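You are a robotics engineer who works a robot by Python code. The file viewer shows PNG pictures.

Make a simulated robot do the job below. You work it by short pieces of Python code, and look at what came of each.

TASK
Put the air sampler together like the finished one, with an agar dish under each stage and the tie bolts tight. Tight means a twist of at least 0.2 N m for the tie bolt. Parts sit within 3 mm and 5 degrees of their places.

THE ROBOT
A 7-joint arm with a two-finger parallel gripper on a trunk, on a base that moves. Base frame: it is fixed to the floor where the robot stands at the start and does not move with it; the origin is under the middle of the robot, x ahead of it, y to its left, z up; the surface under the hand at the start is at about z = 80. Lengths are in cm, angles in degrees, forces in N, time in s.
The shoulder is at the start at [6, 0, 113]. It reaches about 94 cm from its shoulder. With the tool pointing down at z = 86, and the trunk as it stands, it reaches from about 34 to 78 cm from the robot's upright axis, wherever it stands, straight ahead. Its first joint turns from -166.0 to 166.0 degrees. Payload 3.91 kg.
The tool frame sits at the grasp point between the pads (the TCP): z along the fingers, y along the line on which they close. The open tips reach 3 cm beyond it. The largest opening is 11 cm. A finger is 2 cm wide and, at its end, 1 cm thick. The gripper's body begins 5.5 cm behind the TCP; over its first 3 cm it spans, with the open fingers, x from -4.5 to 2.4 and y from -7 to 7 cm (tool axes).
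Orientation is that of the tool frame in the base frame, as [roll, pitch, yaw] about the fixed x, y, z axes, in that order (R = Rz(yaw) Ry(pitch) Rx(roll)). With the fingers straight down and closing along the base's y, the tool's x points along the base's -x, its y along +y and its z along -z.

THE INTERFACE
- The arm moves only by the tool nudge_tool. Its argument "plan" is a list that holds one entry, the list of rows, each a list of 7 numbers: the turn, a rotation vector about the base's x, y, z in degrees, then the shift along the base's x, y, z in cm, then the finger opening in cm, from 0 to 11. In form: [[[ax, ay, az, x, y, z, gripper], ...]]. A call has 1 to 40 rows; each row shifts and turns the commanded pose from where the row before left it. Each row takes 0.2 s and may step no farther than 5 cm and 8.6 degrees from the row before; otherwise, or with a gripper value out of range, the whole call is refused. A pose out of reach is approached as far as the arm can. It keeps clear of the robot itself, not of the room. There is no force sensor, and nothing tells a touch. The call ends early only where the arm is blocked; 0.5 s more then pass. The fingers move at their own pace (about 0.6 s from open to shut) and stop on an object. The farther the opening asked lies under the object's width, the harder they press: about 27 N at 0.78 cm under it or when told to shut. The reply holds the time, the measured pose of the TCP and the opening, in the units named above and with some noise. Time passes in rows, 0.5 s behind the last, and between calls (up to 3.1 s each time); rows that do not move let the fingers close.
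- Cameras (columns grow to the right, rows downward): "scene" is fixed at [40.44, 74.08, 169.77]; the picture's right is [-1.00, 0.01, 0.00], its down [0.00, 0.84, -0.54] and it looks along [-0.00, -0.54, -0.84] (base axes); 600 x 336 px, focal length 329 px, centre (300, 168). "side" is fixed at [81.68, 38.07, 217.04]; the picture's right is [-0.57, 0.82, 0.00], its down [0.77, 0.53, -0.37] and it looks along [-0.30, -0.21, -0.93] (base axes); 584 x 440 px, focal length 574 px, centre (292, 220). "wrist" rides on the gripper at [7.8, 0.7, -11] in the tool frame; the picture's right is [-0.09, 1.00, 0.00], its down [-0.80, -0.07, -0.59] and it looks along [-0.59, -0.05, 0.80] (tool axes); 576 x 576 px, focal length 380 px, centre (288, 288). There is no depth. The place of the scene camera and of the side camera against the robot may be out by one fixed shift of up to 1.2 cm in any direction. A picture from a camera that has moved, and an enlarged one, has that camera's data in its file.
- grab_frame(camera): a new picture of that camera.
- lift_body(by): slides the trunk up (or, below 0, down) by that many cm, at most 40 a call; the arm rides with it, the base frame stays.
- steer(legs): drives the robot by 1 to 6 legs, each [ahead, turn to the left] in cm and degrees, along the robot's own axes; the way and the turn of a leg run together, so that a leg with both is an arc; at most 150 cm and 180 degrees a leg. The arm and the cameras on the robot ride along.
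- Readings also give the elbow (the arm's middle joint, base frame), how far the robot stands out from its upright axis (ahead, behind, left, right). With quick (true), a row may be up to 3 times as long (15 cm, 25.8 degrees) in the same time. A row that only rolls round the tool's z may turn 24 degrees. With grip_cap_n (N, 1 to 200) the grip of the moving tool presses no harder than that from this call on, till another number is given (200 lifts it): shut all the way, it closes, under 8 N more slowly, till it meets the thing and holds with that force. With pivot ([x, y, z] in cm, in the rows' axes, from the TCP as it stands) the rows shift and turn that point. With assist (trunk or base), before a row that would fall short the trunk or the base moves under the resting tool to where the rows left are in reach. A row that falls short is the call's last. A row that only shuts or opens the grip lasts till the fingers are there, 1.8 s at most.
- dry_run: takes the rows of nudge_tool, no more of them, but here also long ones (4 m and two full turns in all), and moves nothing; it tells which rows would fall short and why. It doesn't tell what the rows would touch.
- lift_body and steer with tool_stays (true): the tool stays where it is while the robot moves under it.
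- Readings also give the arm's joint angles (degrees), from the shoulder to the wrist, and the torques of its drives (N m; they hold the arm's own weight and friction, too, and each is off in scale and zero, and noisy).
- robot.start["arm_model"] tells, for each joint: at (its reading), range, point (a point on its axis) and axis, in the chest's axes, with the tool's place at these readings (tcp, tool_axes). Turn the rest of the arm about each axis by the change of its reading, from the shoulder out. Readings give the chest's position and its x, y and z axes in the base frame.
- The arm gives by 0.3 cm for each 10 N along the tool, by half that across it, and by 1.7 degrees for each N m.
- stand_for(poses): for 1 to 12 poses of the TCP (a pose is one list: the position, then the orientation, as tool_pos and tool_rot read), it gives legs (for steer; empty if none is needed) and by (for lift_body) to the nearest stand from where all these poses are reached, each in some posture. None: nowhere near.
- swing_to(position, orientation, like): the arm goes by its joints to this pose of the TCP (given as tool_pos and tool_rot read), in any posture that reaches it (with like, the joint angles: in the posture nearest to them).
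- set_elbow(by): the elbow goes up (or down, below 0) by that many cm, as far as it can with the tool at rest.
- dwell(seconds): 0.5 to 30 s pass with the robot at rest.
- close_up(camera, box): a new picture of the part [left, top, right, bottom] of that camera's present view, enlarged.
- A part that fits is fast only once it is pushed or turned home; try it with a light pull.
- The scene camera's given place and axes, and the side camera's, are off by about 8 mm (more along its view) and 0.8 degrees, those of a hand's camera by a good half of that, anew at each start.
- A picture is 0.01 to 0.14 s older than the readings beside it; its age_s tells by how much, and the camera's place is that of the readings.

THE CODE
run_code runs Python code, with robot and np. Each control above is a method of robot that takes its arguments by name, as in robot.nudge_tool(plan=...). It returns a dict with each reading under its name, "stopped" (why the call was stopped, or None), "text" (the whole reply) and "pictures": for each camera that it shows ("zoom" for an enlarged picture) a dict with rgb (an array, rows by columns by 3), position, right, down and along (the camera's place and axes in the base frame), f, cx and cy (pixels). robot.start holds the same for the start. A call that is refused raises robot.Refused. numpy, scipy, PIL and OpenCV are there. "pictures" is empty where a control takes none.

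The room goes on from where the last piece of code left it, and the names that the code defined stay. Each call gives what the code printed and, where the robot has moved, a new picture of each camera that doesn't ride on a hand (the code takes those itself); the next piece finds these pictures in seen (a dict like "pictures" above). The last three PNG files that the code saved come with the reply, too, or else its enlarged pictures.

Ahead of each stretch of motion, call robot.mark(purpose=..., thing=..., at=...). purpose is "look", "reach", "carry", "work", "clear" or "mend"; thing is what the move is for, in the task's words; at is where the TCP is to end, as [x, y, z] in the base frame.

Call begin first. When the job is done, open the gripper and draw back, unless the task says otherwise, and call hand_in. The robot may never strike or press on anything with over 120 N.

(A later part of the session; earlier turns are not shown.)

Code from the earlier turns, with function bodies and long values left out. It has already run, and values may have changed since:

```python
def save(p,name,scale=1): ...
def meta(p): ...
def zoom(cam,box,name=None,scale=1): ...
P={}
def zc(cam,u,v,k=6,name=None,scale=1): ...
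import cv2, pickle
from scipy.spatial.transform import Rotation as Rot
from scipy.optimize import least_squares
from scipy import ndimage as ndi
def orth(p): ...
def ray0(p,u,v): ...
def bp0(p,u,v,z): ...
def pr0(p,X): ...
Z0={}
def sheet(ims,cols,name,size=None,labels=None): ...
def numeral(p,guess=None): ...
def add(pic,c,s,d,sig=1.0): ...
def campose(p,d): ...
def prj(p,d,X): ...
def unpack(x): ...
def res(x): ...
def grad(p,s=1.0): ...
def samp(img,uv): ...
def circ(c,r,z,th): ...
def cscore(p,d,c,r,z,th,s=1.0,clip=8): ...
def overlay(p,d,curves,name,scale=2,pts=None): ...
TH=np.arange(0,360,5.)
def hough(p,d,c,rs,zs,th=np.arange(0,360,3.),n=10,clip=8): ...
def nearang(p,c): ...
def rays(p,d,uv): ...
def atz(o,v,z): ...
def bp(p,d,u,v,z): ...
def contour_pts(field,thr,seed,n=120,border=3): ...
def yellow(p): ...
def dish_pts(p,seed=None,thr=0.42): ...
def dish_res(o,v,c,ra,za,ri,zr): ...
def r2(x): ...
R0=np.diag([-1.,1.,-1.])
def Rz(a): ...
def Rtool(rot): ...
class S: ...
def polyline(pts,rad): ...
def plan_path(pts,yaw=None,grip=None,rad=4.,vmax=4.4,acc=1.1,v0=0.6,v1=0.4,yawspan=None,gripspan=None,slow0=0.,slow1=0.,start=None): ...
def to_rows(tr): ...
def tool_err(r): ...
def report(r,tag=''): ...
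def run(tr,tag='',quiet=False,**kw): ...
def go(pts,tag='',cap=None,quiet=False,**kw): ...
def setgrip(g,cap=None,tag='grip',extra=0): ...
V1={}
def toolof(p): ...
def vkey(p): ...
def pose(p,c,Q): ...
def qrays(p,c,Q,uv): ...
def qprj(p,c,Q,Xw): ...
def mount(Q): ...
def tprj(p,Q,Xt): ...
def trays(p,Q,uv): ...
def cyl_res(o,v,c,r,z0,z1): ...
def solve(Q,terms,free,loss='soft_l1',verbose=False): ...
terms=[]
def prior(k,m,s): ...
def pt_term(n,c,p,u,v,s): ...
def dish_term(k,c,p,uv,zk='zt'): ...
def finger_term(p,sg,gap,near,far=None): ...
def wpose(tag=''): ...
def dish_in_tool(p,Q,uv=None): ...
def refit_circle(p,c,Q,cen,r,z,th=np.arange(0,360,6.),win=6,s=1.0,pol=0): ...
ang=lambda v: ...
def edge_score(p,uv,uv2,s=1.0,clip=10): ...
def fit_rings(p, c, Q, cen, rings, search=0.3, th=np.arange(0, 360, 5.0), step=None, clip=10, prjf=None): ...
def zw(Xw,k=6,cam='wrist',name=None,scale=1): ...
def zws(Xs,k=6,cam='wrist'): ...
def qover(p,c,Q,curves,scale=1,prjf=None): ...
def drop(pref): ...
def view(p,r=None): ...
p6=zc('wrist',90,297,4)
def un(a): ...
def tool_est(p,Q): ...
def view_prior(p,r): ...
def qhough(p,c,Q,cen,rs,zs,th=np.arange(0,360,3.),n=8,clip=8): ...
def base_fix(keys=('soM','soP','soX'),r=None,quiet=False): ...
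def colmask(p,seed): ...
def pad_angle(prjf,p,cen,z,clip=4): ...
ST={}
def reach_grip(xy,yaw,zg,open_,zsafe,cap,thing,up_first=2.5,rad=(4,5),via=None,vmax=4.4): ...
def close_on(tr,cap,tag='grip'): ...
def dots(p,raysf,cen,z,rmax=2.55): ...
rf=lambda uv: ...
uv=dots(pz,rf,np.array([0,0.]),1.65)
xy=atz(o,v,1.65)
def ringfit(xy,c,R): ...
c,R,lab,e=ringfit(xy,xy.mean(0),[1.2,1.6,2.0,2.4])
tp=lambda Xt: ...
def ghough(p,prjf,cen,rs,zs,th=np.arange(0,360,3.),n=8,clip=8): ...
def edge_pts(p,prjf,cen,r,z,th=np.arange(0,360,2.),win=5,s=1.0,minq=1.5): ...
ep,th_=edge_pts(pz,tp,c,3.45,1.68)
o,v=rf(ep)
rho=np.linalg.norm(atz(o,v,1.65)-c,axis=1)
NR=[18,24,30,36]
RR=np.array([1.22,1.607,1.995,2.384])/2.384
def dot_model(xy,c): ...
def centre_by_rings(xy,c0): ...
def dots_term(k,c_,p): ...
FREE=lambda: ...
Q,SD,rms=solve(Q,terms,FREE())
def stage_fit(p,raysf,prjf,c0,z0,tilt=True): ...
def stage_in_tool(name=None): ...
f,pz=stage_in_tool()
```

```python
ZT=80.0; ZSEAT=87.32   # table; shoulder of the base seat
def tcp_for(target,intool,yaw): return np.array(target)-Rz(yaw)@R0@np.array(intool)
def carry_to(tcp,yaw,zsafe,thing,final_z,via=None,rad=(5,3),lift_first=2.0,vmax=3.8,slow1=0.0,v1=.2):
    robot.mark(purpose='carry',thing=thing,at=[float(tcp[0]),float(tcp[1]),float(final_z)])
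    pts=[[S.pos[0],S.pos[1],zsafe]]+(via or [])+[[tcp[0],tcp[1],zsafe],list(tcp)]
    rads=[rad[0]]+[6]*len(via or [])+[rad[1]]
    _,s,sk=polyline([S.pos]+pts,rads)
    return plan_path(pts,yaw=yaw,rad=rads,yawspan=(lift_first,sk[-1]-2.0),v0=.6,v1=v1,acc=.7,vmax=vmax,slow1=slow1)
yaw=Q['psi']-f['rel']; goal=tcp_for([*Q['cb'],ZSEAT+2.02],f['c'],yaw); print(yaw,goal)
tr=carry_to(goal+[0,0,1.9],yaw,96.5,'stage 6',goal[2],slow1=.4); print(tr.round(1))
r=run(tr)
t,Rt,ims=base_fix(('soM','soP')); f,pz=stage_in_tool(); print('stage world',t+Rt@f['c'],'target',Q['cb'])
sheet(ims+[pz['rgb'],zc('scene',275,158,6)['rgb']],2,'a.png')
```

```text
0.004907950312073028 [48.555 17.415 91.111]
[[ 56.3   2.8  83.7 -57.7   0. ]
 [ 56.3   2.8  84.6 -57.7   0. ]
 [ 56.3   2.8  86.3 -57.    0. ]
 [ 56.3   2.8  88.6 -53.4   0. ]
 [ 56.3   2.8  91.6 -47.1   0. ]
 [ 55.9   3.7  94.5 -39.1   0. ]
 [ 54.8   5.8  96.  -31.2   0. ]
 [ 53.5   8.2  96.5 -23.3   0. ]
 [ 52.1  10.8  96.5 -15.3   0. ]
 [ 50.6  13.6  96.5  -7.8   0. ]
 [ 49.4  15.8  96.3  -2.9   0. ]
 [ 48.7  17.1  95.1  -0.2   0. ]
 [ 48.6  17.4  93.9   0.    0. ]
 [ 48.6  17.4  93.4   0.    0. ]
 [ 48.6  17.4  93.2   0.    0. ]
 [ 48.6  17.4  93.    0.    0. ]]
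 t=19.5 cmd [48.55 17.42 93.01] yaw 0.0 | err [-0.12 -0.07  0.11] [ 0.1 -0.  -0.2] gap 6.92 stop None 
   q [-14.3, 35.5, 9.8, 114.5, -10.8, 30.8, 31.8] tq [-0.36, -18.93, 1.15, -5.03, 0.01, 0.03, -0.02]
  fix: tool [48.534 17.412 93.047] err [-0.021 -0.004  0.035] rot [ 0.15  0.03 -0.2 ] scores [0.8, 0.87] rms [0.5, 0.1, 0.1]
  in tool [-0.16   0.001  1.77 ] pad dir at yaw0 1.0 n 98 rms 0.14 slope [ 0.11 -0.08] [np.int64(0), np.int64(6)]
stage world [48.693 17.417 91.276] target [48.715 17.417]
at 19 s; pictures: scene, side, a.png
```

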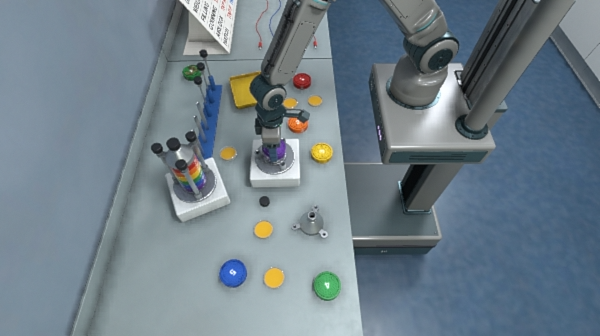

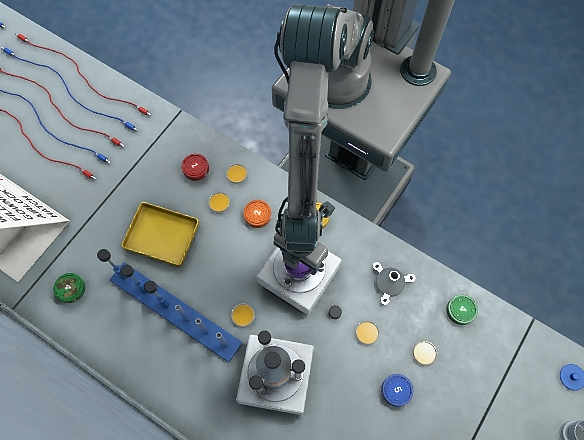

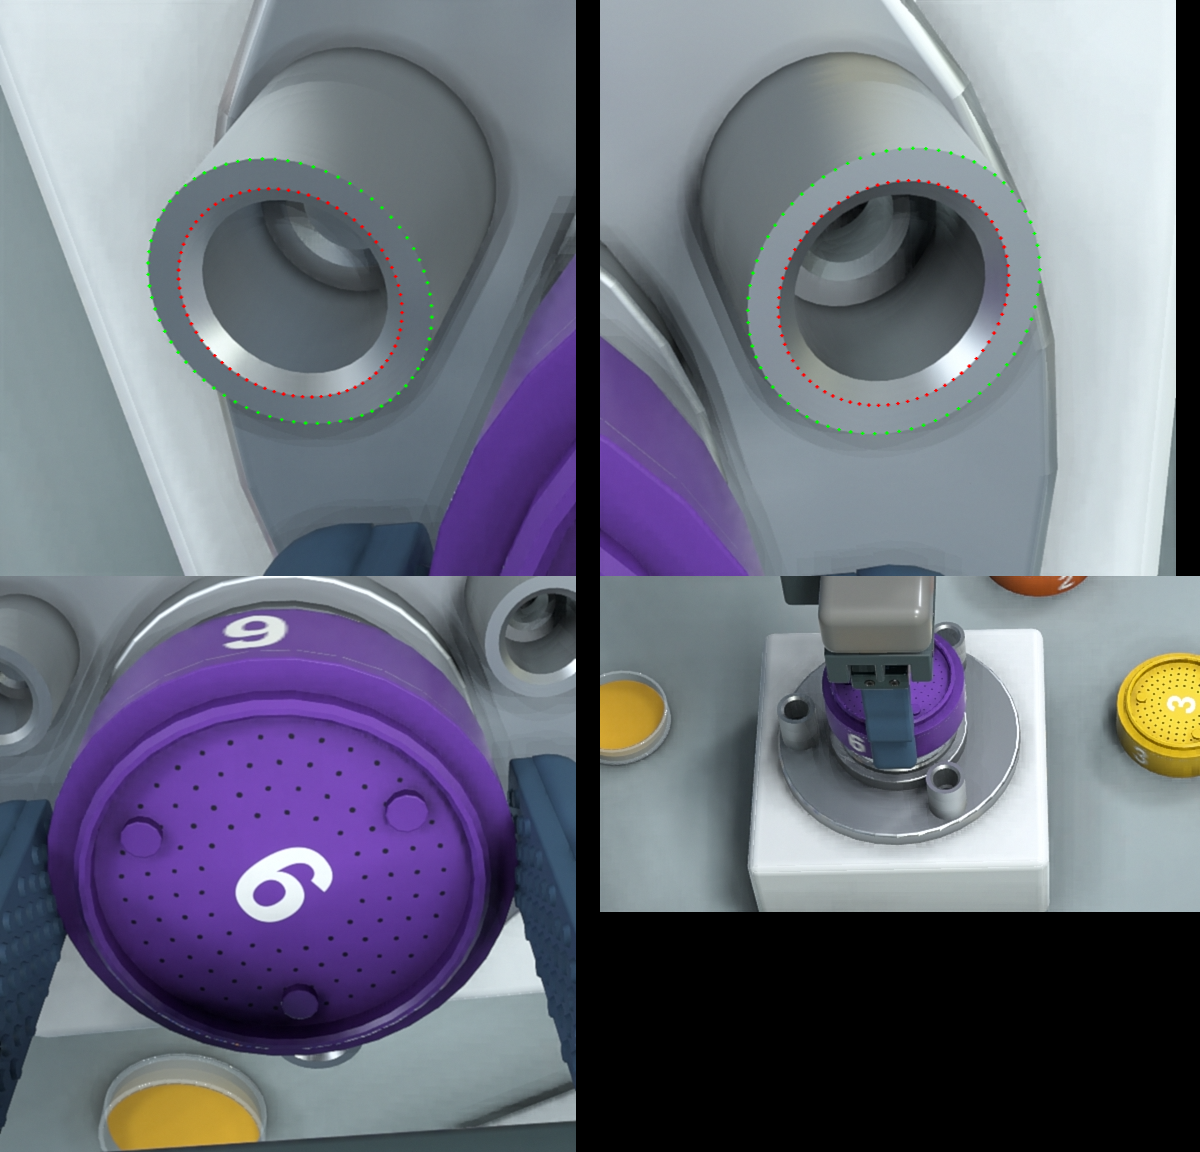

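```python
def lower(dz,dxy=(0,0),dyaw=0,vmax=.55,v1=.15):
    return go([S.pos+[dxy[0],dxy[1],-dz]],yaw=S.yaw+dyaw,vmax=vmax,acc=.15,v0=.35,v1=v1,yawspan=(0,max(abs(dz)*.4,.01)))
r=lower(1.9+.12)
t,Rt,ims=base_fix(('soM','soP')); f,pz=stage_in_tool(); print('stage world',t+Rt@f['c'],'target',Q['cb'],ZSEAT+2.02)
sheet([pz['rgb'],zc('scene',275,158,6)['rgb']],2,'a.png')
```

```text
t=20.6 cmd [48.55 17.42 90.99] yaw 0.0 | err [-0.03 -0.01  0.15] [-0.   0.  -0.2] gap 6.92 stop None 
   q [-15.0, 37.9, 8.9, 114.4, -11.4, 28.6, 32.3] tq [-0.95, -17.36, 0.98, -4.46, 0.0, -0.11, 0.04]
  fix: tool [48.553 17.41  91.193] err [-0.002 -0.005  0.202] rot [ 0.01  0.03 -0.25] scores [0.81, 0.87] rms [0.2, 0.1, 0.1]
  in tool [-0.158  0.001  1.766] pad dir at yaw0 1.0 n 98 rms 0.14 slope [ 0.15 -0.06] [np.int64(0), np.int64(6)]
stage world [48.71  17.411 89.427] target [48.715 17.417] 89.33999999999999
at 21 s; pictures: scene, side, a.png
```

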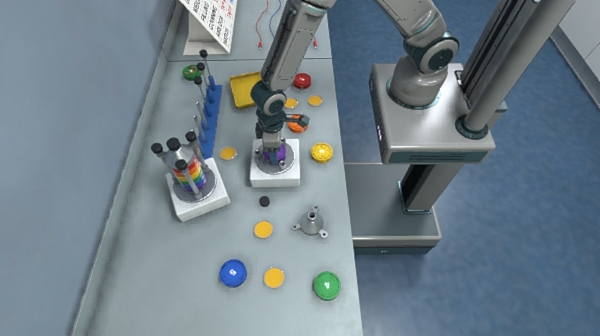

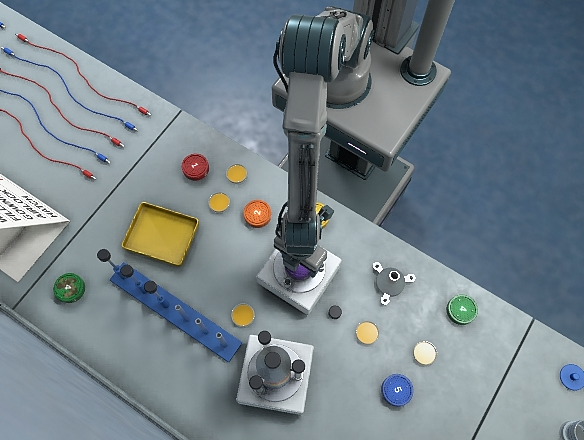

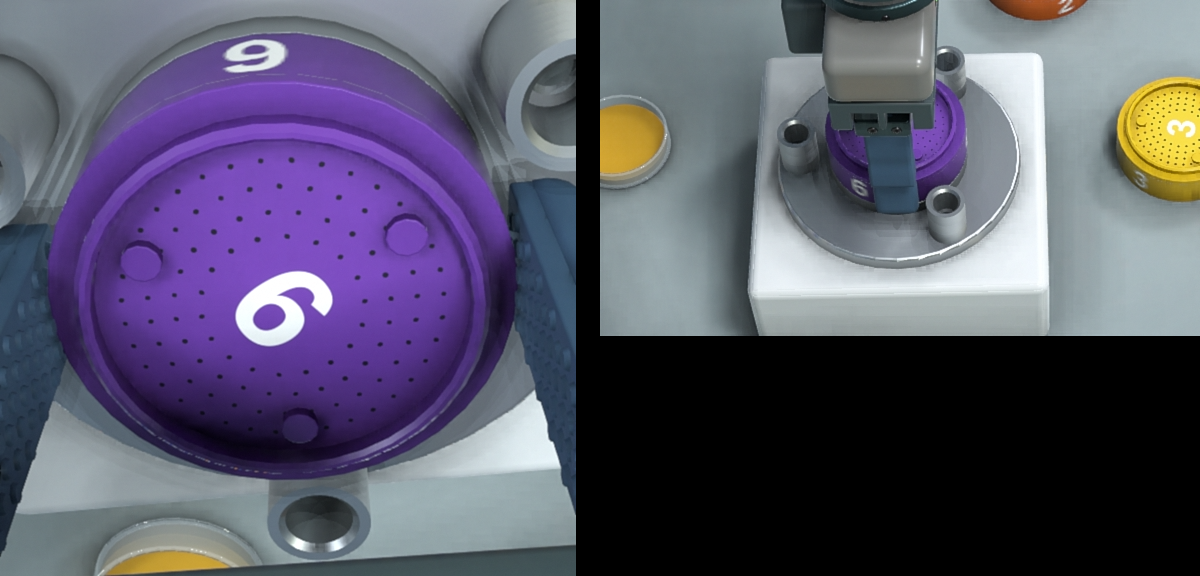

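```python
fc=(Q['fX']+Q['fM']+Q['fP'])/3; print(fc,Q['fcap'],[ang(Q[k]-fc) for k in('fX','fP','fM')],[np.linalg.norm(Q[k]-fc) for k in('fX','fP','fM')])
pF=zw(np.r_[fc,92],6,'scene'); pF2=zw(np.r_[fc,102],6,'scene')
def unwrap(p,c,cen,r,angs,zs):
    A,Zz=np.meshgrid(np.radians(angs),zs); Xw=np.stack([cen[0]+r*np.cos(A),cen[1]+r*np.sin(A),Zz],-1)
    return samp(p['rgb'].astype(np.float32),qprj(p,c,Q,Xw))
def bands(p,c,cen,angs,z0,z1,r=3.49,thr=6):
    zs=np.arange(z0,z1,.02); U=np.median(unwrap(p,c,cen,r,angs,zs),axis=1); g=np.linalg.norm(ndi.gaussian_filter1d(U,3,axis=0,order=1),axis=1)
    return [(round(float(zs[i]),2),round(float(g[i]),1)) for i in range(1,len(zs)-1) if g[i]>g[i-1] and g[i]>=g[i+1] and g[i]>thr*.2]
print(bands(pF,'scene',fc,np.arange(128,150,2.),86,101))
print(bands(pF,'scene',fc,np.arange(75,100,2.),86,101))
pS=zw(np.r_[Q['cb'],89],6,'scene')
print(bands(pS,'scene',Q['cb'],np.arange(30,50,2.),86,91))
ims=[qover(pF,'scene',Q,[circ(fc,3.49,87.4+2*i,np.arange(30,210,4.)) for i in range(7)],2),qover(pF2,'scene',Q,[circ(Q['fP'],1.4,Q['z_f'],TH),circ(Q['fcap'],1.6,Q['z_fcap'],TH)],2)]
sheet(ims,1,'a.png')
```

```text
[71.695 26.606] [71.681 26.597] [np.float64(-5.693891569784659), np.float64(114.4679311455321), np.float64(-125.80480298132412)] [np.float64(5.0125276969445185), np.float64(4.9932501456471385), np.float64(4.990675092798046)]
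[(86.64, 2.9), (87.34, 8.4), (87.52, 11.9), (87.72, 1.7), (88.7, 1.3), (89.5, 3.4), (91.5, 6.5), (93.46, 12.5), (95.52, 6.8), (97.52, 7.8), (99.26, 1.2), (99.48, 11.6), (100.86, 3.7)]
[(87.18, 2.1), (87.36, 4.9), (87.6, 1.3), (89.32, 1.5), (90.98, 1.7), (91.14, 2.2), (91.38, 3.7), (93.34, 8.1), (95.4, 4.2), (97.4, 4.1), (98.86, 1.9), (99.04, 1.8), (99.3, 1.4), (100.28, 1.3)]
[(87.4, 1.8), (89.4, 1.5)]
at 21 s; pictures: a.png
```

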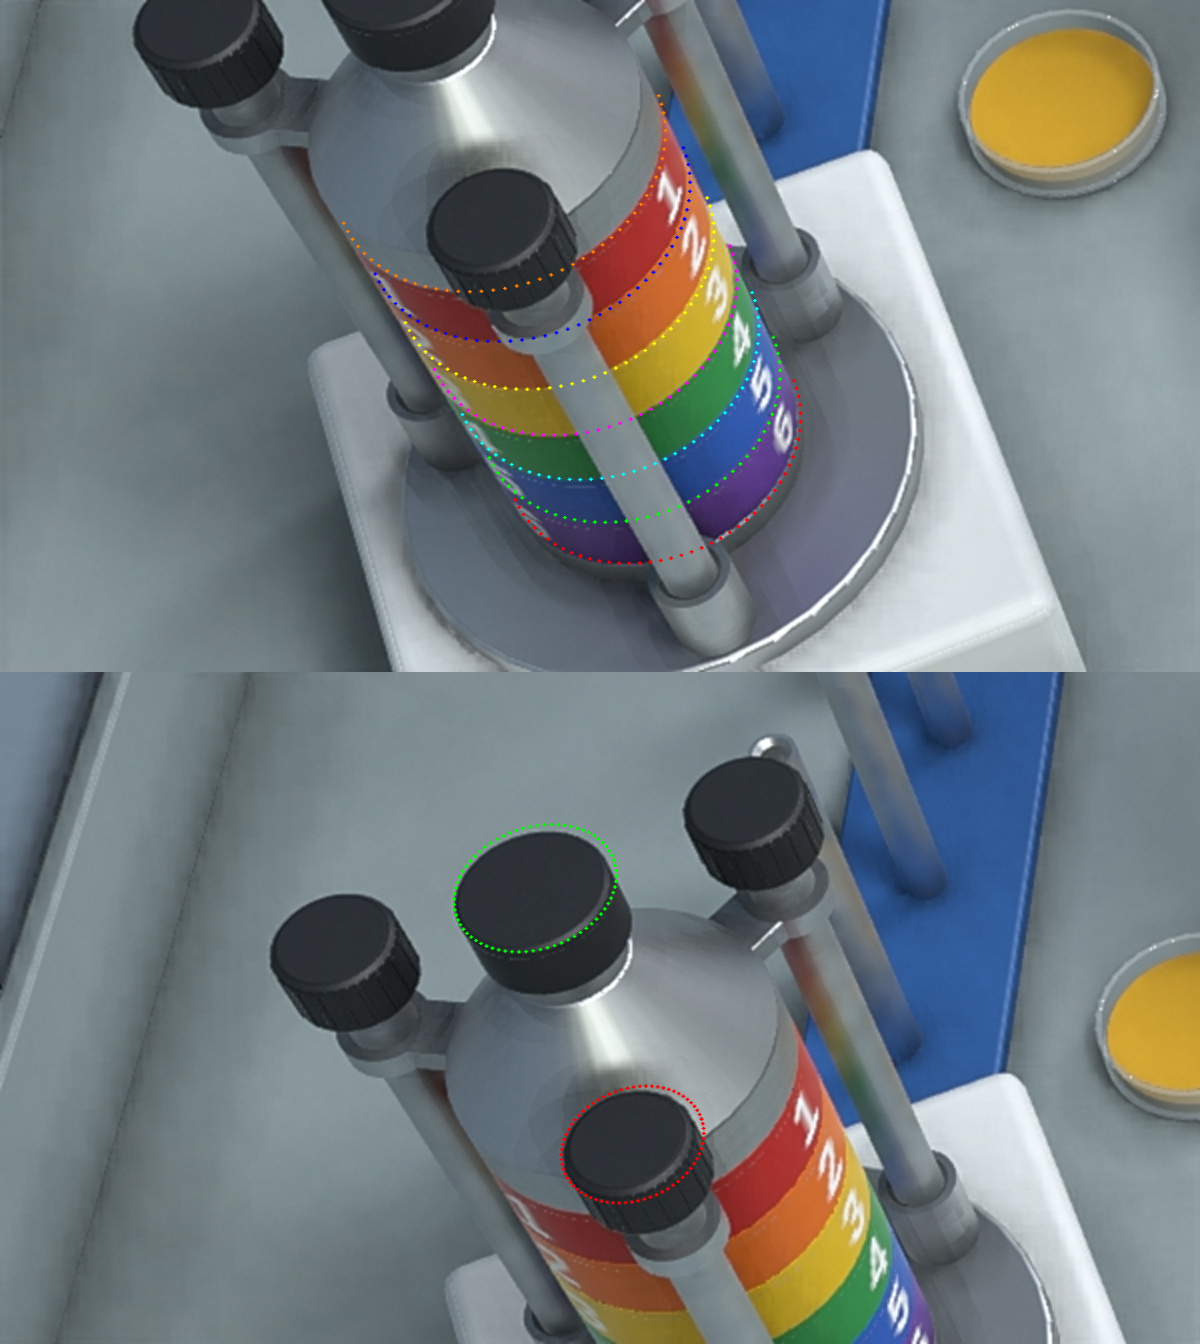

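```python
ZSEAT=87.40
def release(thing,g):
    robot.mark(purpose='clear',thing=thing,at=[float(S.pos[0]),float(S.pos[1]),float(S.pos[2])])
    return setgrip(g,tag='release')
def dish_hand(name=None):
    p=zc('wrist',281,245,3,name); dt,e=dish_in_tool(p,Q); dt=dt+[0,0,0.06]; print('  dish in tool',dt,'res %.4f'%e); return dt,p
r=release('stage 6',8.2)
t,Rt,ims=base_fix(('soM','soP')); f,pz=stage_in_tool(); TOP=t+Rt@f['c']; print('stage world',TOP)
assert abs(TOP[2]-89.42)<.1
tr=reach_grip(Q['dD'],15,ZT+3.42,7.6,96,10,'agar dish'); print(tr.round(1)[[3,5,7,-4,-3,-2,-1]])
r=close_on(tr,10)
dt,pz=dish_hand('a.png')
```

```text
release t=21.3 cmd [48.55 17.42 90.99] yaw 0.0 | err [-0.02 -0.05  0.05] [-0.2  0.2 -0.3] gap 8.26 stop None 
   q [-15.1, 38.1, 8.8, 114.3, -11.4, 28.6, 32.4] tq [-0.49, -19.56, 1.13, -4.42, 0.02, -0.07, -0.01]
  fix: tool [48.586 17.43  91.047] err [0.032 0.015 0.056] rot [-0.13  0.14 -0.27] scores [0.85, 0.86] rms [0.4, 0.1, 0.1]
  in tool [-0.138 -0.004  1.627] pad dir at yaw0 1.0 n 90 rms 0.14 slope [ 0.13 -0.07] [np.int64(0), np.int64(6)]
stage world [48.72  17.421 89.419]
[[51.5 16.5 95.7  1.7  8.1]
 [59.1 14.  96.   7.7  7.9]
 [64.5 12.2 91.3 13.8  7.6]
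 [64.7 12.1 88.  15.   7.6]
 [64.7 12.1 85.6 15.   7.6]
 [64.7 12.1 84.1 15.   7.6]
 [64.7 12.1 83.4 15.   7.6]]
grip t=26.1 cmd [64.73 12.11 83.42] yaw 15.0 | err [-0.1   0.11  0.07] [-0.07 -0.12 -0.  ] gap 5.4 stop None 
   q [-4.9, 60.5, 11.0, 80.7, -15.1, 40.2, 7.0] tq [-0.85, -24.42, 1.69, -5.97, -0.02, 0.03, 0.03]
  dish in tool [-0.001 -0.     3.539] res 0.0035
at 26 s; pictures: scene, side, a.png
```

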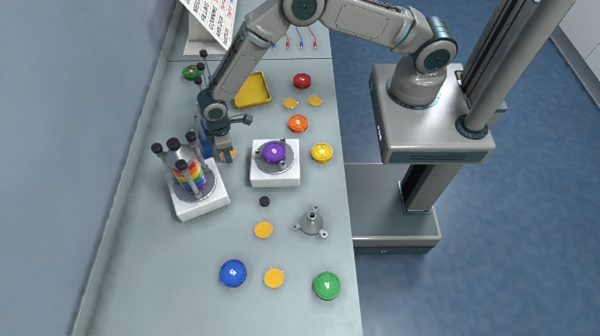

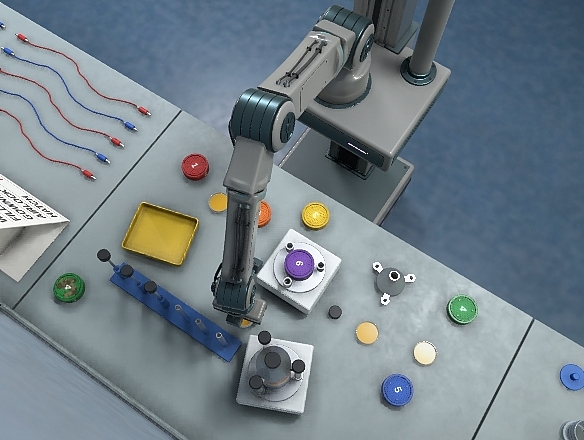

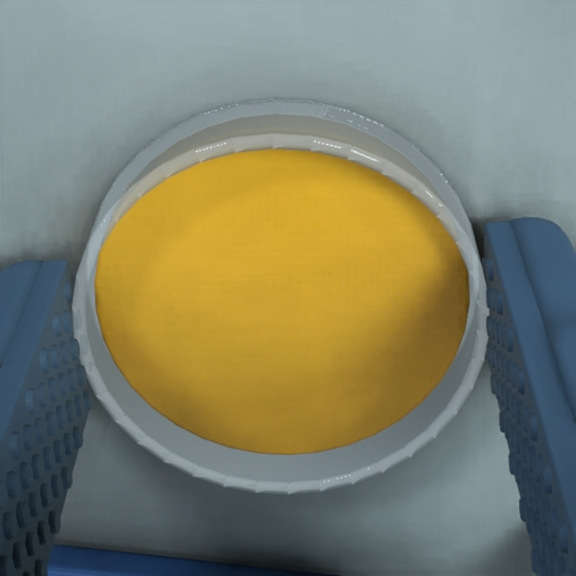

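```python
def hover_dish(level,dt,zsafe,via=None):
    zp=ZSEAT+2*level+0.2
    goal=tcp_for([*TOP[:2],zp],dt,0.)
    tr=carry_to(goal+[-0.02,0,0.7],0.,zsafe,'agar dish',goal[2],via=via,slow1=.4,v1=.2)
    r=run(tr,'hover')
    t,Rt,ims=base_fix(('soM','soP')); dt,pz=dish_hand(); w=t+Rt@dt; e=np.r_[TOP[:2],zp]-w; print('dish world',w,'to go',e)
    sheet(ims+[pz['rgb'],zw(np.r_[Q['cb'],zp],6,'scene')['rgb']],2,'a.png')
    return e,zp
e,zp=hover_dish(1,dt,97.5)
```

```text
hover t=29.6 cmd [48.7  17.42 93.84] yaw 0.0 | err [-0.08 -0.03  0.14] [-0.2 -0.   0.3] gap 5.4 stop None 
   q [-14.5, 34.6, 9.7, 114.3, -10.8, 32.0, 31.6] tq [-0.47, -18.75, 1.23, -5.04, 0.08, 0.09, 0.0]
  fix: tool [48.612 17.452 93.93 ] err [-0.088  0.03   0.09 ] rot [-0.15 -0.02  0.17] scores [0.79, 0.86] rms [0.3, 0.1, 0.1]
  dish in tool [-0.004 -0.001  3.548] res 0.0035
dish world [48.617 17.441 90.382] to go [ 0.103 -0.02  -0.782]
at 30 s; pictures: scene, side, a.png
```

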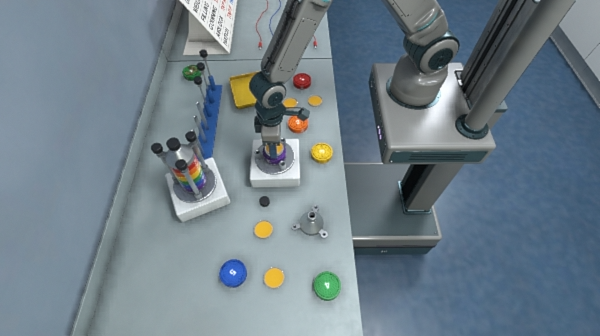

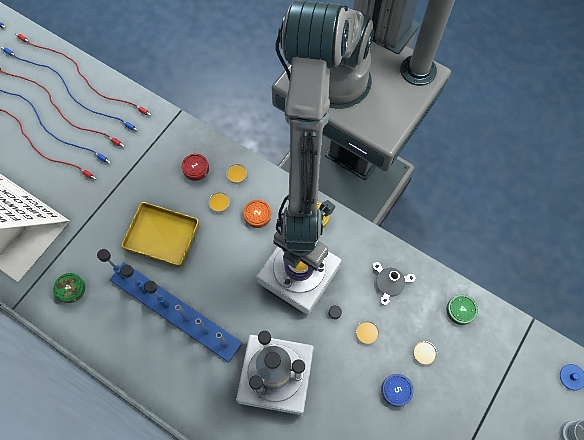

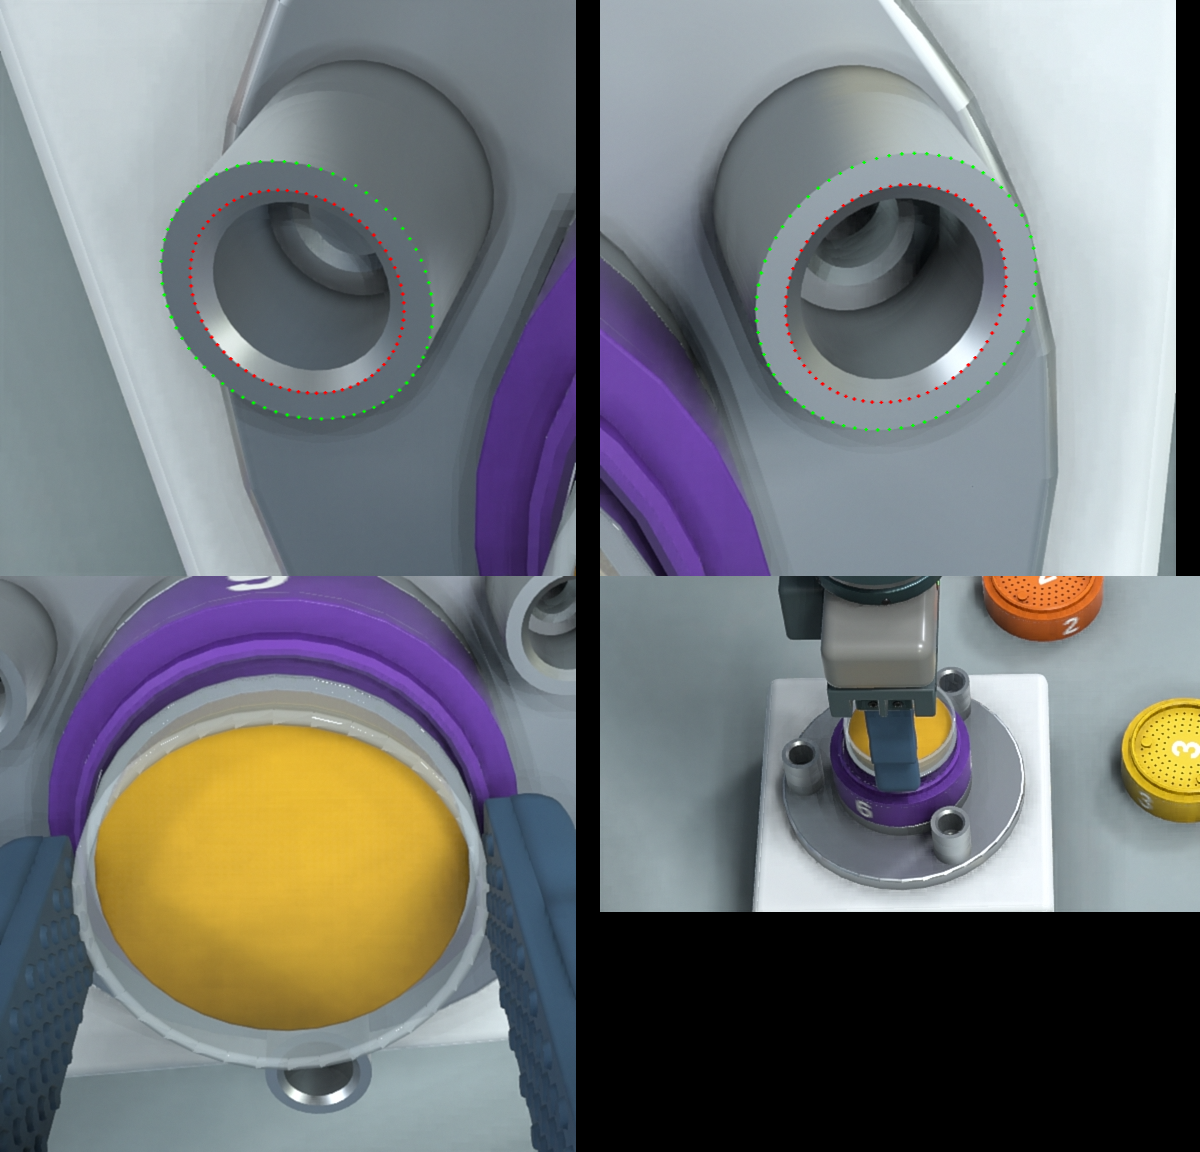

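```python
def seat_dish(e,zp,k=.45):
    r=lower(-e[2]+0.02,e[:2]*k,vmax=.3,v1=.12)
    t,Rt,ims=base_fix(('soM','soP')); dt,pz=dish_hand(); w=t+Rt@dt; e=np.r_[TOP[:2],zp]-w; print('dish world',w,'to go',e)
    sheet([pz['rgb'],zc('wrist',281,190,6)['rgb']],2,'a.png')
    return e
e=seat_dish(e,zp)
```

```text
t=30.8 cmd [48.75 17.41 93.04] yaw 0.0 | err [0.02 0.02 0.13] [-0.  -0.   0.1] gap 5.4 stop None 
   q [-14.2, 35.7, 9.7, 114.1, -10.8, 31.0, 31.3] tq [-0.86, -18.34, 0.98, -5.21, -0.05, 0.04, 0.03]
  fix: tool [48.771 17.365 93.146] err [ 0.025 -0.048  0.109] rot [0.04 0.04 0.07] scores [0.79, 0.87] rms [0.3, 0.0, 0.0]
  dish in tool [-0.007 -0.002  3.55 ] res 0.0035
dish world [48.776 17.366 89.596] to go [-0.055  0.056  0.004]
at 31 s; pictures: scene, side, a.png
```

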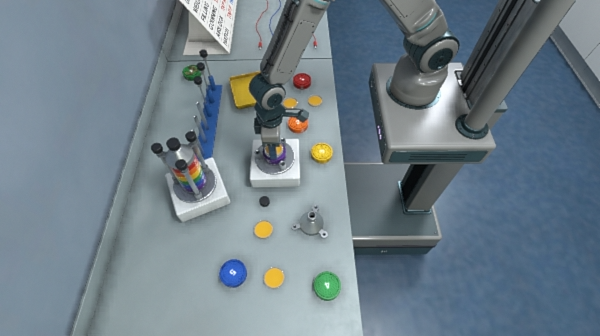

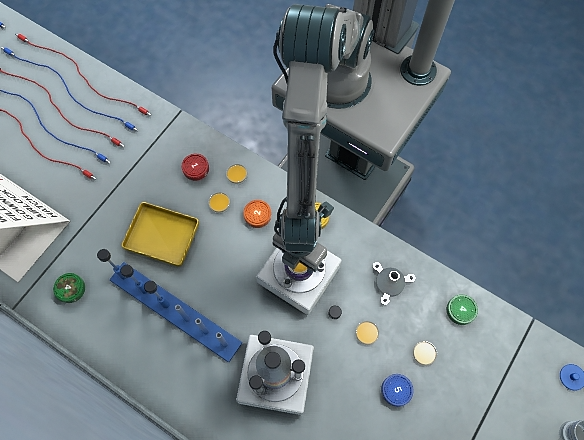

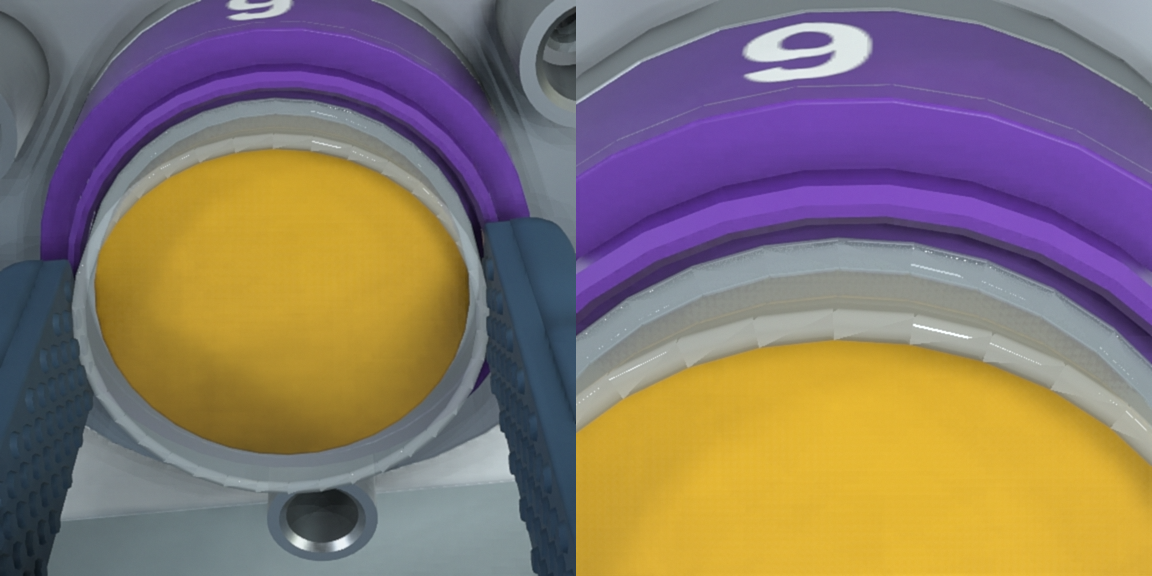

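```python
def release_dish(zp):
    r=release('agar dish',6.6)
    t,Rt,ims=base_fix(('soM','soP')); dt,pz=dish_hand(); w=t+Rt@dt; print('dish world',w,'off',w-np.r_[TOP[:2],zp])
    assert abs(w[2]-zp)<.07 and np.linalg.norm(w[:2]-TOP[:2])<.13
def check(tr):
    rows=to_rows(tr); r=robot.dry_run(plan=[rows[:40]]); print('dry:',r['text']); return 'every row is in reach' in r['text']
release_dish(zp)
tr=reach_grip(ST['s5'][0]+[.05,0],21.7,ZT+3.68,9.0,97.5,20,'stage 5')
assert check(tr)
r=close_on(tr,20); f,pz=stage_in_tool('a.png')
```

```text
release t=31.4 cmd [48.75 17.41 93.04] yaw 0.0 | err [ 0.03 -0.02  0.11] [-0.1 -0.   0.1] gap 6.6 stop None 
   q [-14.3, 35.7, 9.6, 114.1, -10.9, 31.0, 31.3] tq [-0.53, -18.7, 1.03, -4.88, -0.02, 0.04, 0.02]
  fix: tool [48.777 17.322 93.127] err [ 0.031 -0.091  0.089] rot [-0.07  0.04  0.1 ] scores [0.78, 0.88] rms [0.3, 0.1, 0.1]
  dish in tool [0.006 0.048 3.536] res 0.0030
dish world [48.769 17.366 89.591] off [ 0.049 -0.056 -0.009]
dry: would fall short: row 13, 16 (row 13: the arm is stretched; short by 1.0 cm and 0.0 degrees; the last pose is in reach with the trunk moved by -10.0 cm; with assist the robot looks for a place from which the rows are in reach)
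Traceback (most recent call last):
  File "code38", line 10, in <module>
    assert check(tr)
           ~~~~~^^^^
AssertionError
at 31 s; pictures: scene, side, 187_zoom.png, 188_zoom.png, 189_zoom.png
```

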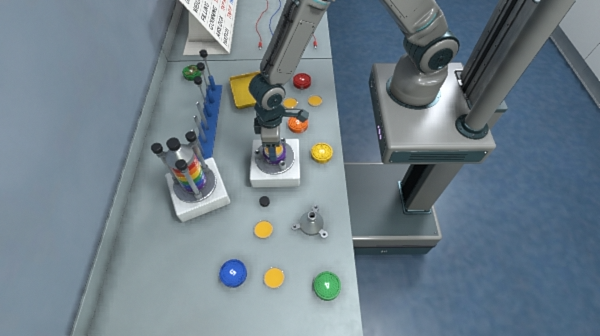

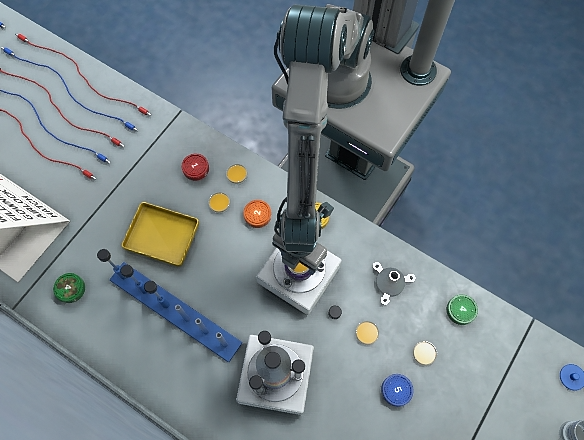

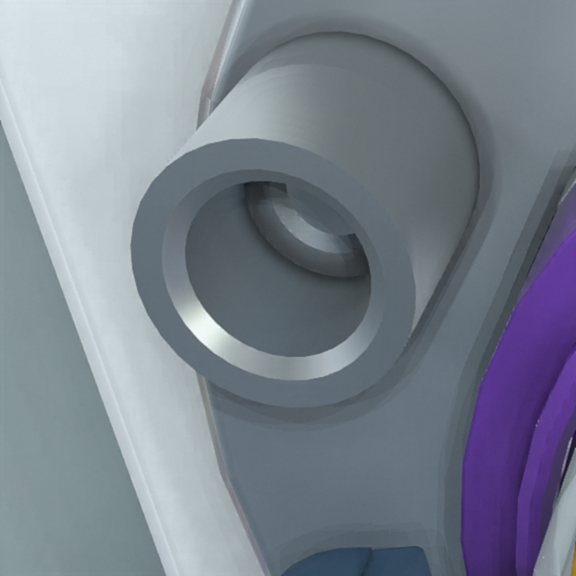

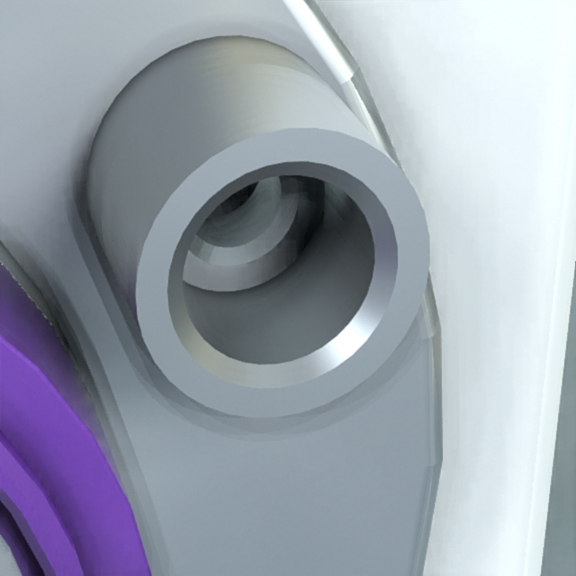

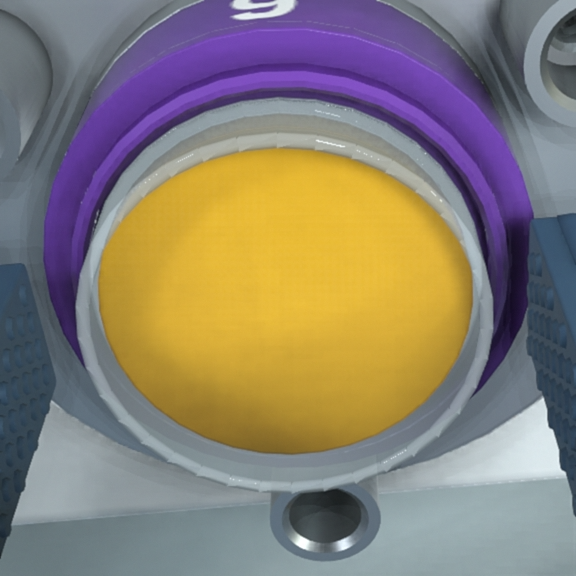

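```python
S.pitch=0.
def Ry(a): return Rot.from_euler('y',a,degrees=True).as_matrix()
def Rcmd(yaw=None,pitch=None): return Rz(S.yaw if yaw is None else yaw)@Ry(-(S.pitch if pitch is None else pitch))@R0
def plan_path(pts,yaw=None,grip=None,pitch=None,rad=4.,vmax=4.4,acc=1.1,v0=0.6,v1=0.4,yawspan=None,gripspan=None,slow0=0.,slow1=0.,start=None):
    p0,y0,g0,h0=(S.pos,S.yaw,S.grip,S.pitch) if start is None else (start[:3],start[3],start[4],start[5])
    yaw=y0 if yaw is None else yaw; grip=g0 if grip is None else grip; pitch=h0 if pitch is None else pitch
    out,s,sk=polyline([p0]+list(pts),rad); L=s[-1]
    if yawspan is None: yawspan=(sk[1]*0.9 if len(sk)>2 else 0, L if len(sk)<4 else sk[-2]+0.4*(L-sk[-2]))
    if gripspan is None: gripspan=yawspan
    g=np.linspace(0,L,max(int(L/0.02),20)+1)
    def sm(sp):
        t=np.clip((g-sp[0])/max(sp[1]-sp[0],1e-6),0,1); return 0.5*t+0.5*t*t*(3-2*t)
    Y=y0+(yaw-y0)*sm(yawspan); H=h0+(pitch-h0)*sm(yawspan); G=g0+(grip-g0)*sm(gripspan)
    v=np.minimum(vmax,np.minimum(np.sqrt(v0**2+2*acc*np.maximum(g-slow0,0)),np.sqrt(v1**2+2*acc*np.maximum(L-g-slow1,0))))
    dy=np.hypot(np.gradient(Y,g),np.gradient(H,g)); v=np.minimum(v,8.0/np.maximum(dy,1e-9))
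    T=np.r_[0,np.cumsum(np.diff(g)/(0.5*(v[1:]+v[:-1])))]; n=max(int(np.ceil(T[-1])),1)
    ss=np.interp(np.linspace(0,T[-1],n+1),T,g)
    Pp=np.stack([np.interp(ss,s,out[:,i]) for i in range(3)],1)
    return np.c_[Pp,np.interp(ss,g,Y),np.interp(ss,g,G),np.interp(ss,g,H)]
def to_rows(tr):
    rows=[]
    for a,b in zip(tr[:-1],tr[1:]):
        rv=Rot.from_matrix(Rcmd(b[3],b[5])@Rcmd(a[3],a[5]).T).as_rotvec(degrees=True)
        rows.append([*map(float,rv),*map(float,b[:3]-a[:3]),float(np.clip(b[4],0,11))])
    return rows
def tool_err(r):
    return np.array(r['tool_pos'])-S.pos,Rot.from_matrix(Rtool(r['tool_rot'])@Rcmd().T).as_rotvec(degrees=True)
def run(tr,tag='',quiet=False,**kw):
    rows=to_rows(tr); k=0
    while k<len(rows):
        ch=rows[k:k+40]; r=robot.nudge_tool(plan=[ch],**kw); k+=len(ch)
        S.pos=tr[k,:3].copy(); S.yaw=float(tr[k,3]); S.grip=float(tr[k,4]); S.pitch=float(tr[k,5]); S.last=r; S.log.append((S.pos.copy(),S.yaw,S.grip,{a:b for a,b in r.items() if a!='pictures'}))
        if r['stopped']: print('STOPPED',r['text']); raise RuntimeError('stopped')
    if not quiet: report(r,tag)
    return r
def here(): return np.array([*S.pos,S.yaw,S.grip,S.pitch])
def setgrip(g,cap=None,tag='grip',extra=0):
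    a=here(); b=a.copy(); b[4]=g
    return run(np.array([a]+[b]*(1+extra)),tag,**({'grip_cap_n':cap} if cap else {}))
def close_on(tr,cap,tag='grip'):
    b=tr[-1].copy(); b[4]=0
    return run(np.r_[tr,[tr[-1]],[b]],tag,grip_cap_n=cap)
def reach_grip(xy,yaw,zg,open_,zsafe,cap,thing,up_first=2.5,rad=(4,5),via=None,vmax=4.4,pitch=0.,down_last=5.0):
    robot.mark(purpose='reach',thing=thing,at=[float(xy[0]),float(xy[1]),float(zg)])
    pts=[[S.pos[0],S.pos[1],zsafe]]+(via or [])+[[xy[0],xy[1],zsafe if not via else via[-1][2]],[xy[0],xy[1],zg]]
    rads=[rad[0]]+[6]*len(via or [])+[rad[1]]
    _,s,sk=polyline([S.pos]+pts,rads)
    sp=(up_first,sk[-1]-down_last)
    return plan_path(pts,yaw=yaw,grip=open_,pitch=pitch,rad=rads,yawspan=sp,gripspan=sp,v0=.8,v1=.25,acc=.9,vmax=vmax)
# level frame: the tool frame with the lean taken out
def Lmat(): return R0.T@Ry(-S.pitch)@R0      # tool -> level frame
def lrays(p,uv):
    o,v=trays(p,Q,uv); L=Lmat(); return L@o,v@L.T
def lprj(p,Xl): return tprj(p,Q,np.asarray(Xl)@Lmat())
def stage_in_tool(name=None):
    p=zc('wrist',281,262,2.6,name); f=stage_fit(p,lambda uv:lrays(p,uv),lambda Xl:lprj(p,Xl),[-2.3*np.sin(np.radians(S.pitch)),0],1.7)
    f['rel']=((180-f['pad'])+60)%120-60; f['t']=Lmat().T@f['c']
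    print('  in tool',f['c'],'pad dir at yaw0 %.1f'%f['rel'],'n',f['n'],'rms %.2f'%f['rms'],'slope',f['slope'].round(2),[int(i) for i in f['cnt']]); return f,p
def base_fix(keys=('soM','soP'),r=None,quiet=False):
    r=r or S.last; pics=zws([np.r_[Q[k],Q['z_so']] for k in keys]); k0=vkey(pics[0])
    q=dict(Q); m=view_prior(pics[0],r); q[k0]=m.copy()
    for it in range(3):
        tt=[('prior',lambda q:(q[k0]-m)/np.array([.06,.06,.06,.08,.08,.08]))]; ims=[]; scs=[]
        for k,p in zip(keys,pics):
            z=Q['z_so']; xy,sc=fit_rings(p,'wrist',q,Q[k],[(.748,z),(.95,z)],search=.24 if it==0 else .06); uv=qprj(p,'wrist',q,np.r_[xy,z]); scs.append(round(float(sc),2))
            tt.append((k,lambda q,p=p,k=k,uv=uv:(qprj(p,'wrist',q,np.r_[q[k],q['z_so']])-uv)/0.7))
        q,sd,rm=solve(q,tt,[k0])
    ims=[qover(p,'wrist',q,[circ(Q[k],.748,z,TH),circ(Q[k],.95,z,TH)]) for k,p in zip(keys,pics)]
    Q[k0]=q[k0]; t,Rt=tool_est(pics[0],q)
    if not quiet: print('  fix: tool',t.round(3),'err',(t-S.pos).round(3),'rot',Rot.from_matrix(Rt@Rcmd().T).as_rotvec(degrees=True).round(2),'scores',scs,'rms',[round(v,1) for v in rm.values()])
    return t,Rt,ims
c5=ST['s5'][0]+[.08,-.02]; xy=c5-2.3*np.sin(np.radians(10))*un(21.7)
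tr=reach_grip(xy,21.7,ZT+3.68,9.0,97.5,20,'stage 5',pitch=10); print(tr.round(1)); print(check(tr))
```

```text
[[48.7 17.4 93.   0.   6.6  0. ]
 [48.8 17.5 94.3  0.   6.6  0. ]
 [49.  18.4 96.1  0.2  6.6  0.1]
 [49.8 21.1 97.3  1.3  6.7  0.6]
 [50.9 24.8 97.5  3.1  6.9  1.4]
 [52.2 29.1 97.5  5.5  7.2  2.5]
 [53.4 33.3 97.5  8.2  7.5  3.8]
 [54.6 37.5 97.5 11.   7.8  5.1]
 [55.8 41.7 97.5 13.8  8.1  6.4]
 [57.1 45.9 97.5 16.5  8.4  7.6]
 [58.2 49.7 95.8 18.9  8.7  8.7]
 [58.5 50.9 91.9 20.7  8.9  9.5]
 [58.6 51.  88.5 21.7  9.  10. ]
 [58.6 51.  86.  21.7  9.  10. ]
 [58.6 51.  84.4 21.7  9.  10. ]
 [58.6 51.  83.7 21.7  9.  10. ]]
dry: every row is in reach
True
at 31 s; pictures: scene, side
```

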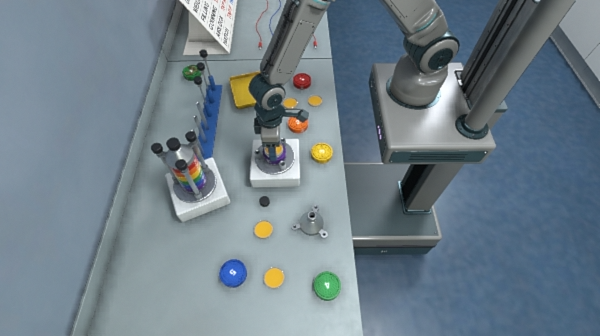

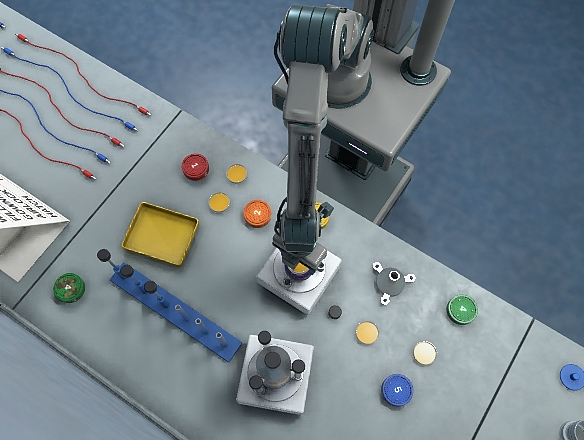

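```python
r=close_on(tr,20); f,pz=stage_in_tool('a.png')
```

```text
grip t=36.0 cmd [58.56 51.   83.68] yaw 21.7 | err [-0.29 -0.03  0.1 ] [0.  0.  0.1] gap 6.92 stop None 
   q [-41.6, 76.4, 10.2, 44.5, -17.5, 51.2, 31.4] tq [-0.65, -28.14, 1.41, -7.49, -0.09, -0.25, -0.01]
  in tool [-0.474  0.002  1.797] pad dir at yaw0 0.6 n 98 rms 0.21 slope [0.1  0.06] [0, 6]
at 36 s; pictures: scene, side, a.png
```

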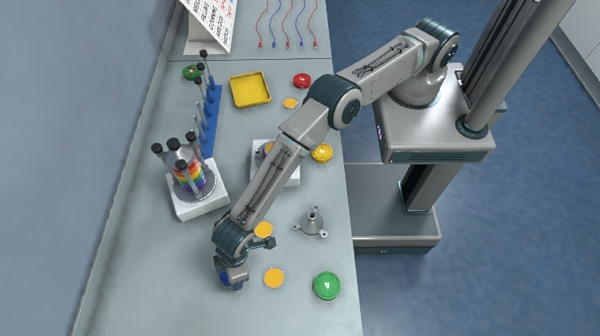

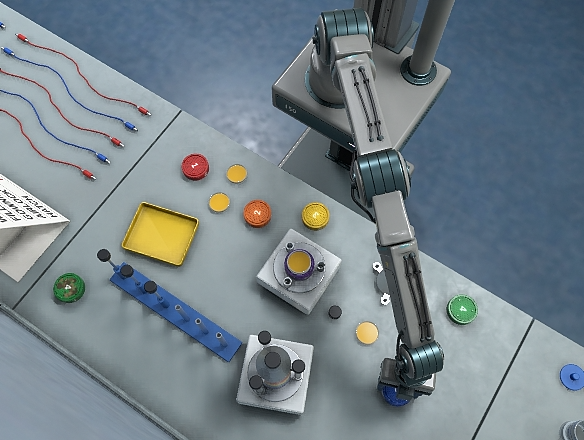

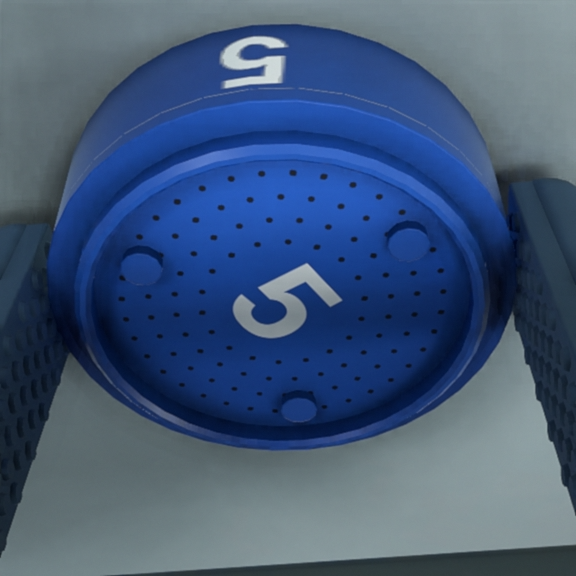

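```python
def hover_stage(level,f,zsafe,thing,via=None):
    zp=ZSEAT+2*level+2.02; yaw=Q['psi']-f['rel']
    aim=np.r_[(TOP[:2]+Q['cb'])/2,zp]
    goal=tcp_for(aim,f['c'],yaw)
    tr=carry_to(goal+[-0.01,0,1.85],yaw,zsafe,thing,goal[2],via=via,slow1=.4,v1=.2)
    assert check(tr)
    r=run(tr,'hover')
    t,Rt,ims=base_fix(); f,pz=stage_in_tool(); w=t+Rt@f['t']; e=aim-w; print('stage world',w,'to go',e)
    sheet(ims+[pz['rgb'],zw(np.r_[Q['cb'],zp],6,'scene')['rgb']],2,'a.png',400)
    return e,aim
def seat_stage(e,aim,k=.4,press=.12):
    r=lower(-e[2]+press,e[:2]*k)
    t,Rt,ims=base_fix(); f,pz=stage_in_tool(); w=t+Rt@f['t']; e=aim-w; print('stage world',w,'to go',e)
    sheet([pz['rgb'],zw(aim,6,'scene')['rgb']],2,'b.png')
    return e
e,aim=hover_stage(1,f,98.5,'stage 5')
```

```text
dry: every row is in reach
hover t=40.3 cmd [48.23 17.41 95.07] yaw 0.5 | err [0.02 0.03 0.  ] [-0.    0.2   0.03] gap 6.92 stop None 
   q [-20.9, 29.9, 3.8, 121.2, -16.4, 20.7, 38.4] tq [-0.85, -17.95, 0.17, -5.01, -0.11, -0.2, 0.05]
  fix: tool [48.265 17.416 95.112] err [0.031 0.003 0.045] rot [-0.04  0.21  0.01] scores [0.8, 0.86] rms [0.3, 0.2, 0.2]
  in tool [-0.474  0.002  1.801] pad dir at yaw0 0.6 n 99 rms 0.21 slope [0.08 0.07] [0, 6]
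stage world [48.733 17.421 93.309] to go [-0.015 -0.002 -1.889]
at 40 s; pictures: scene, side, a.png
```

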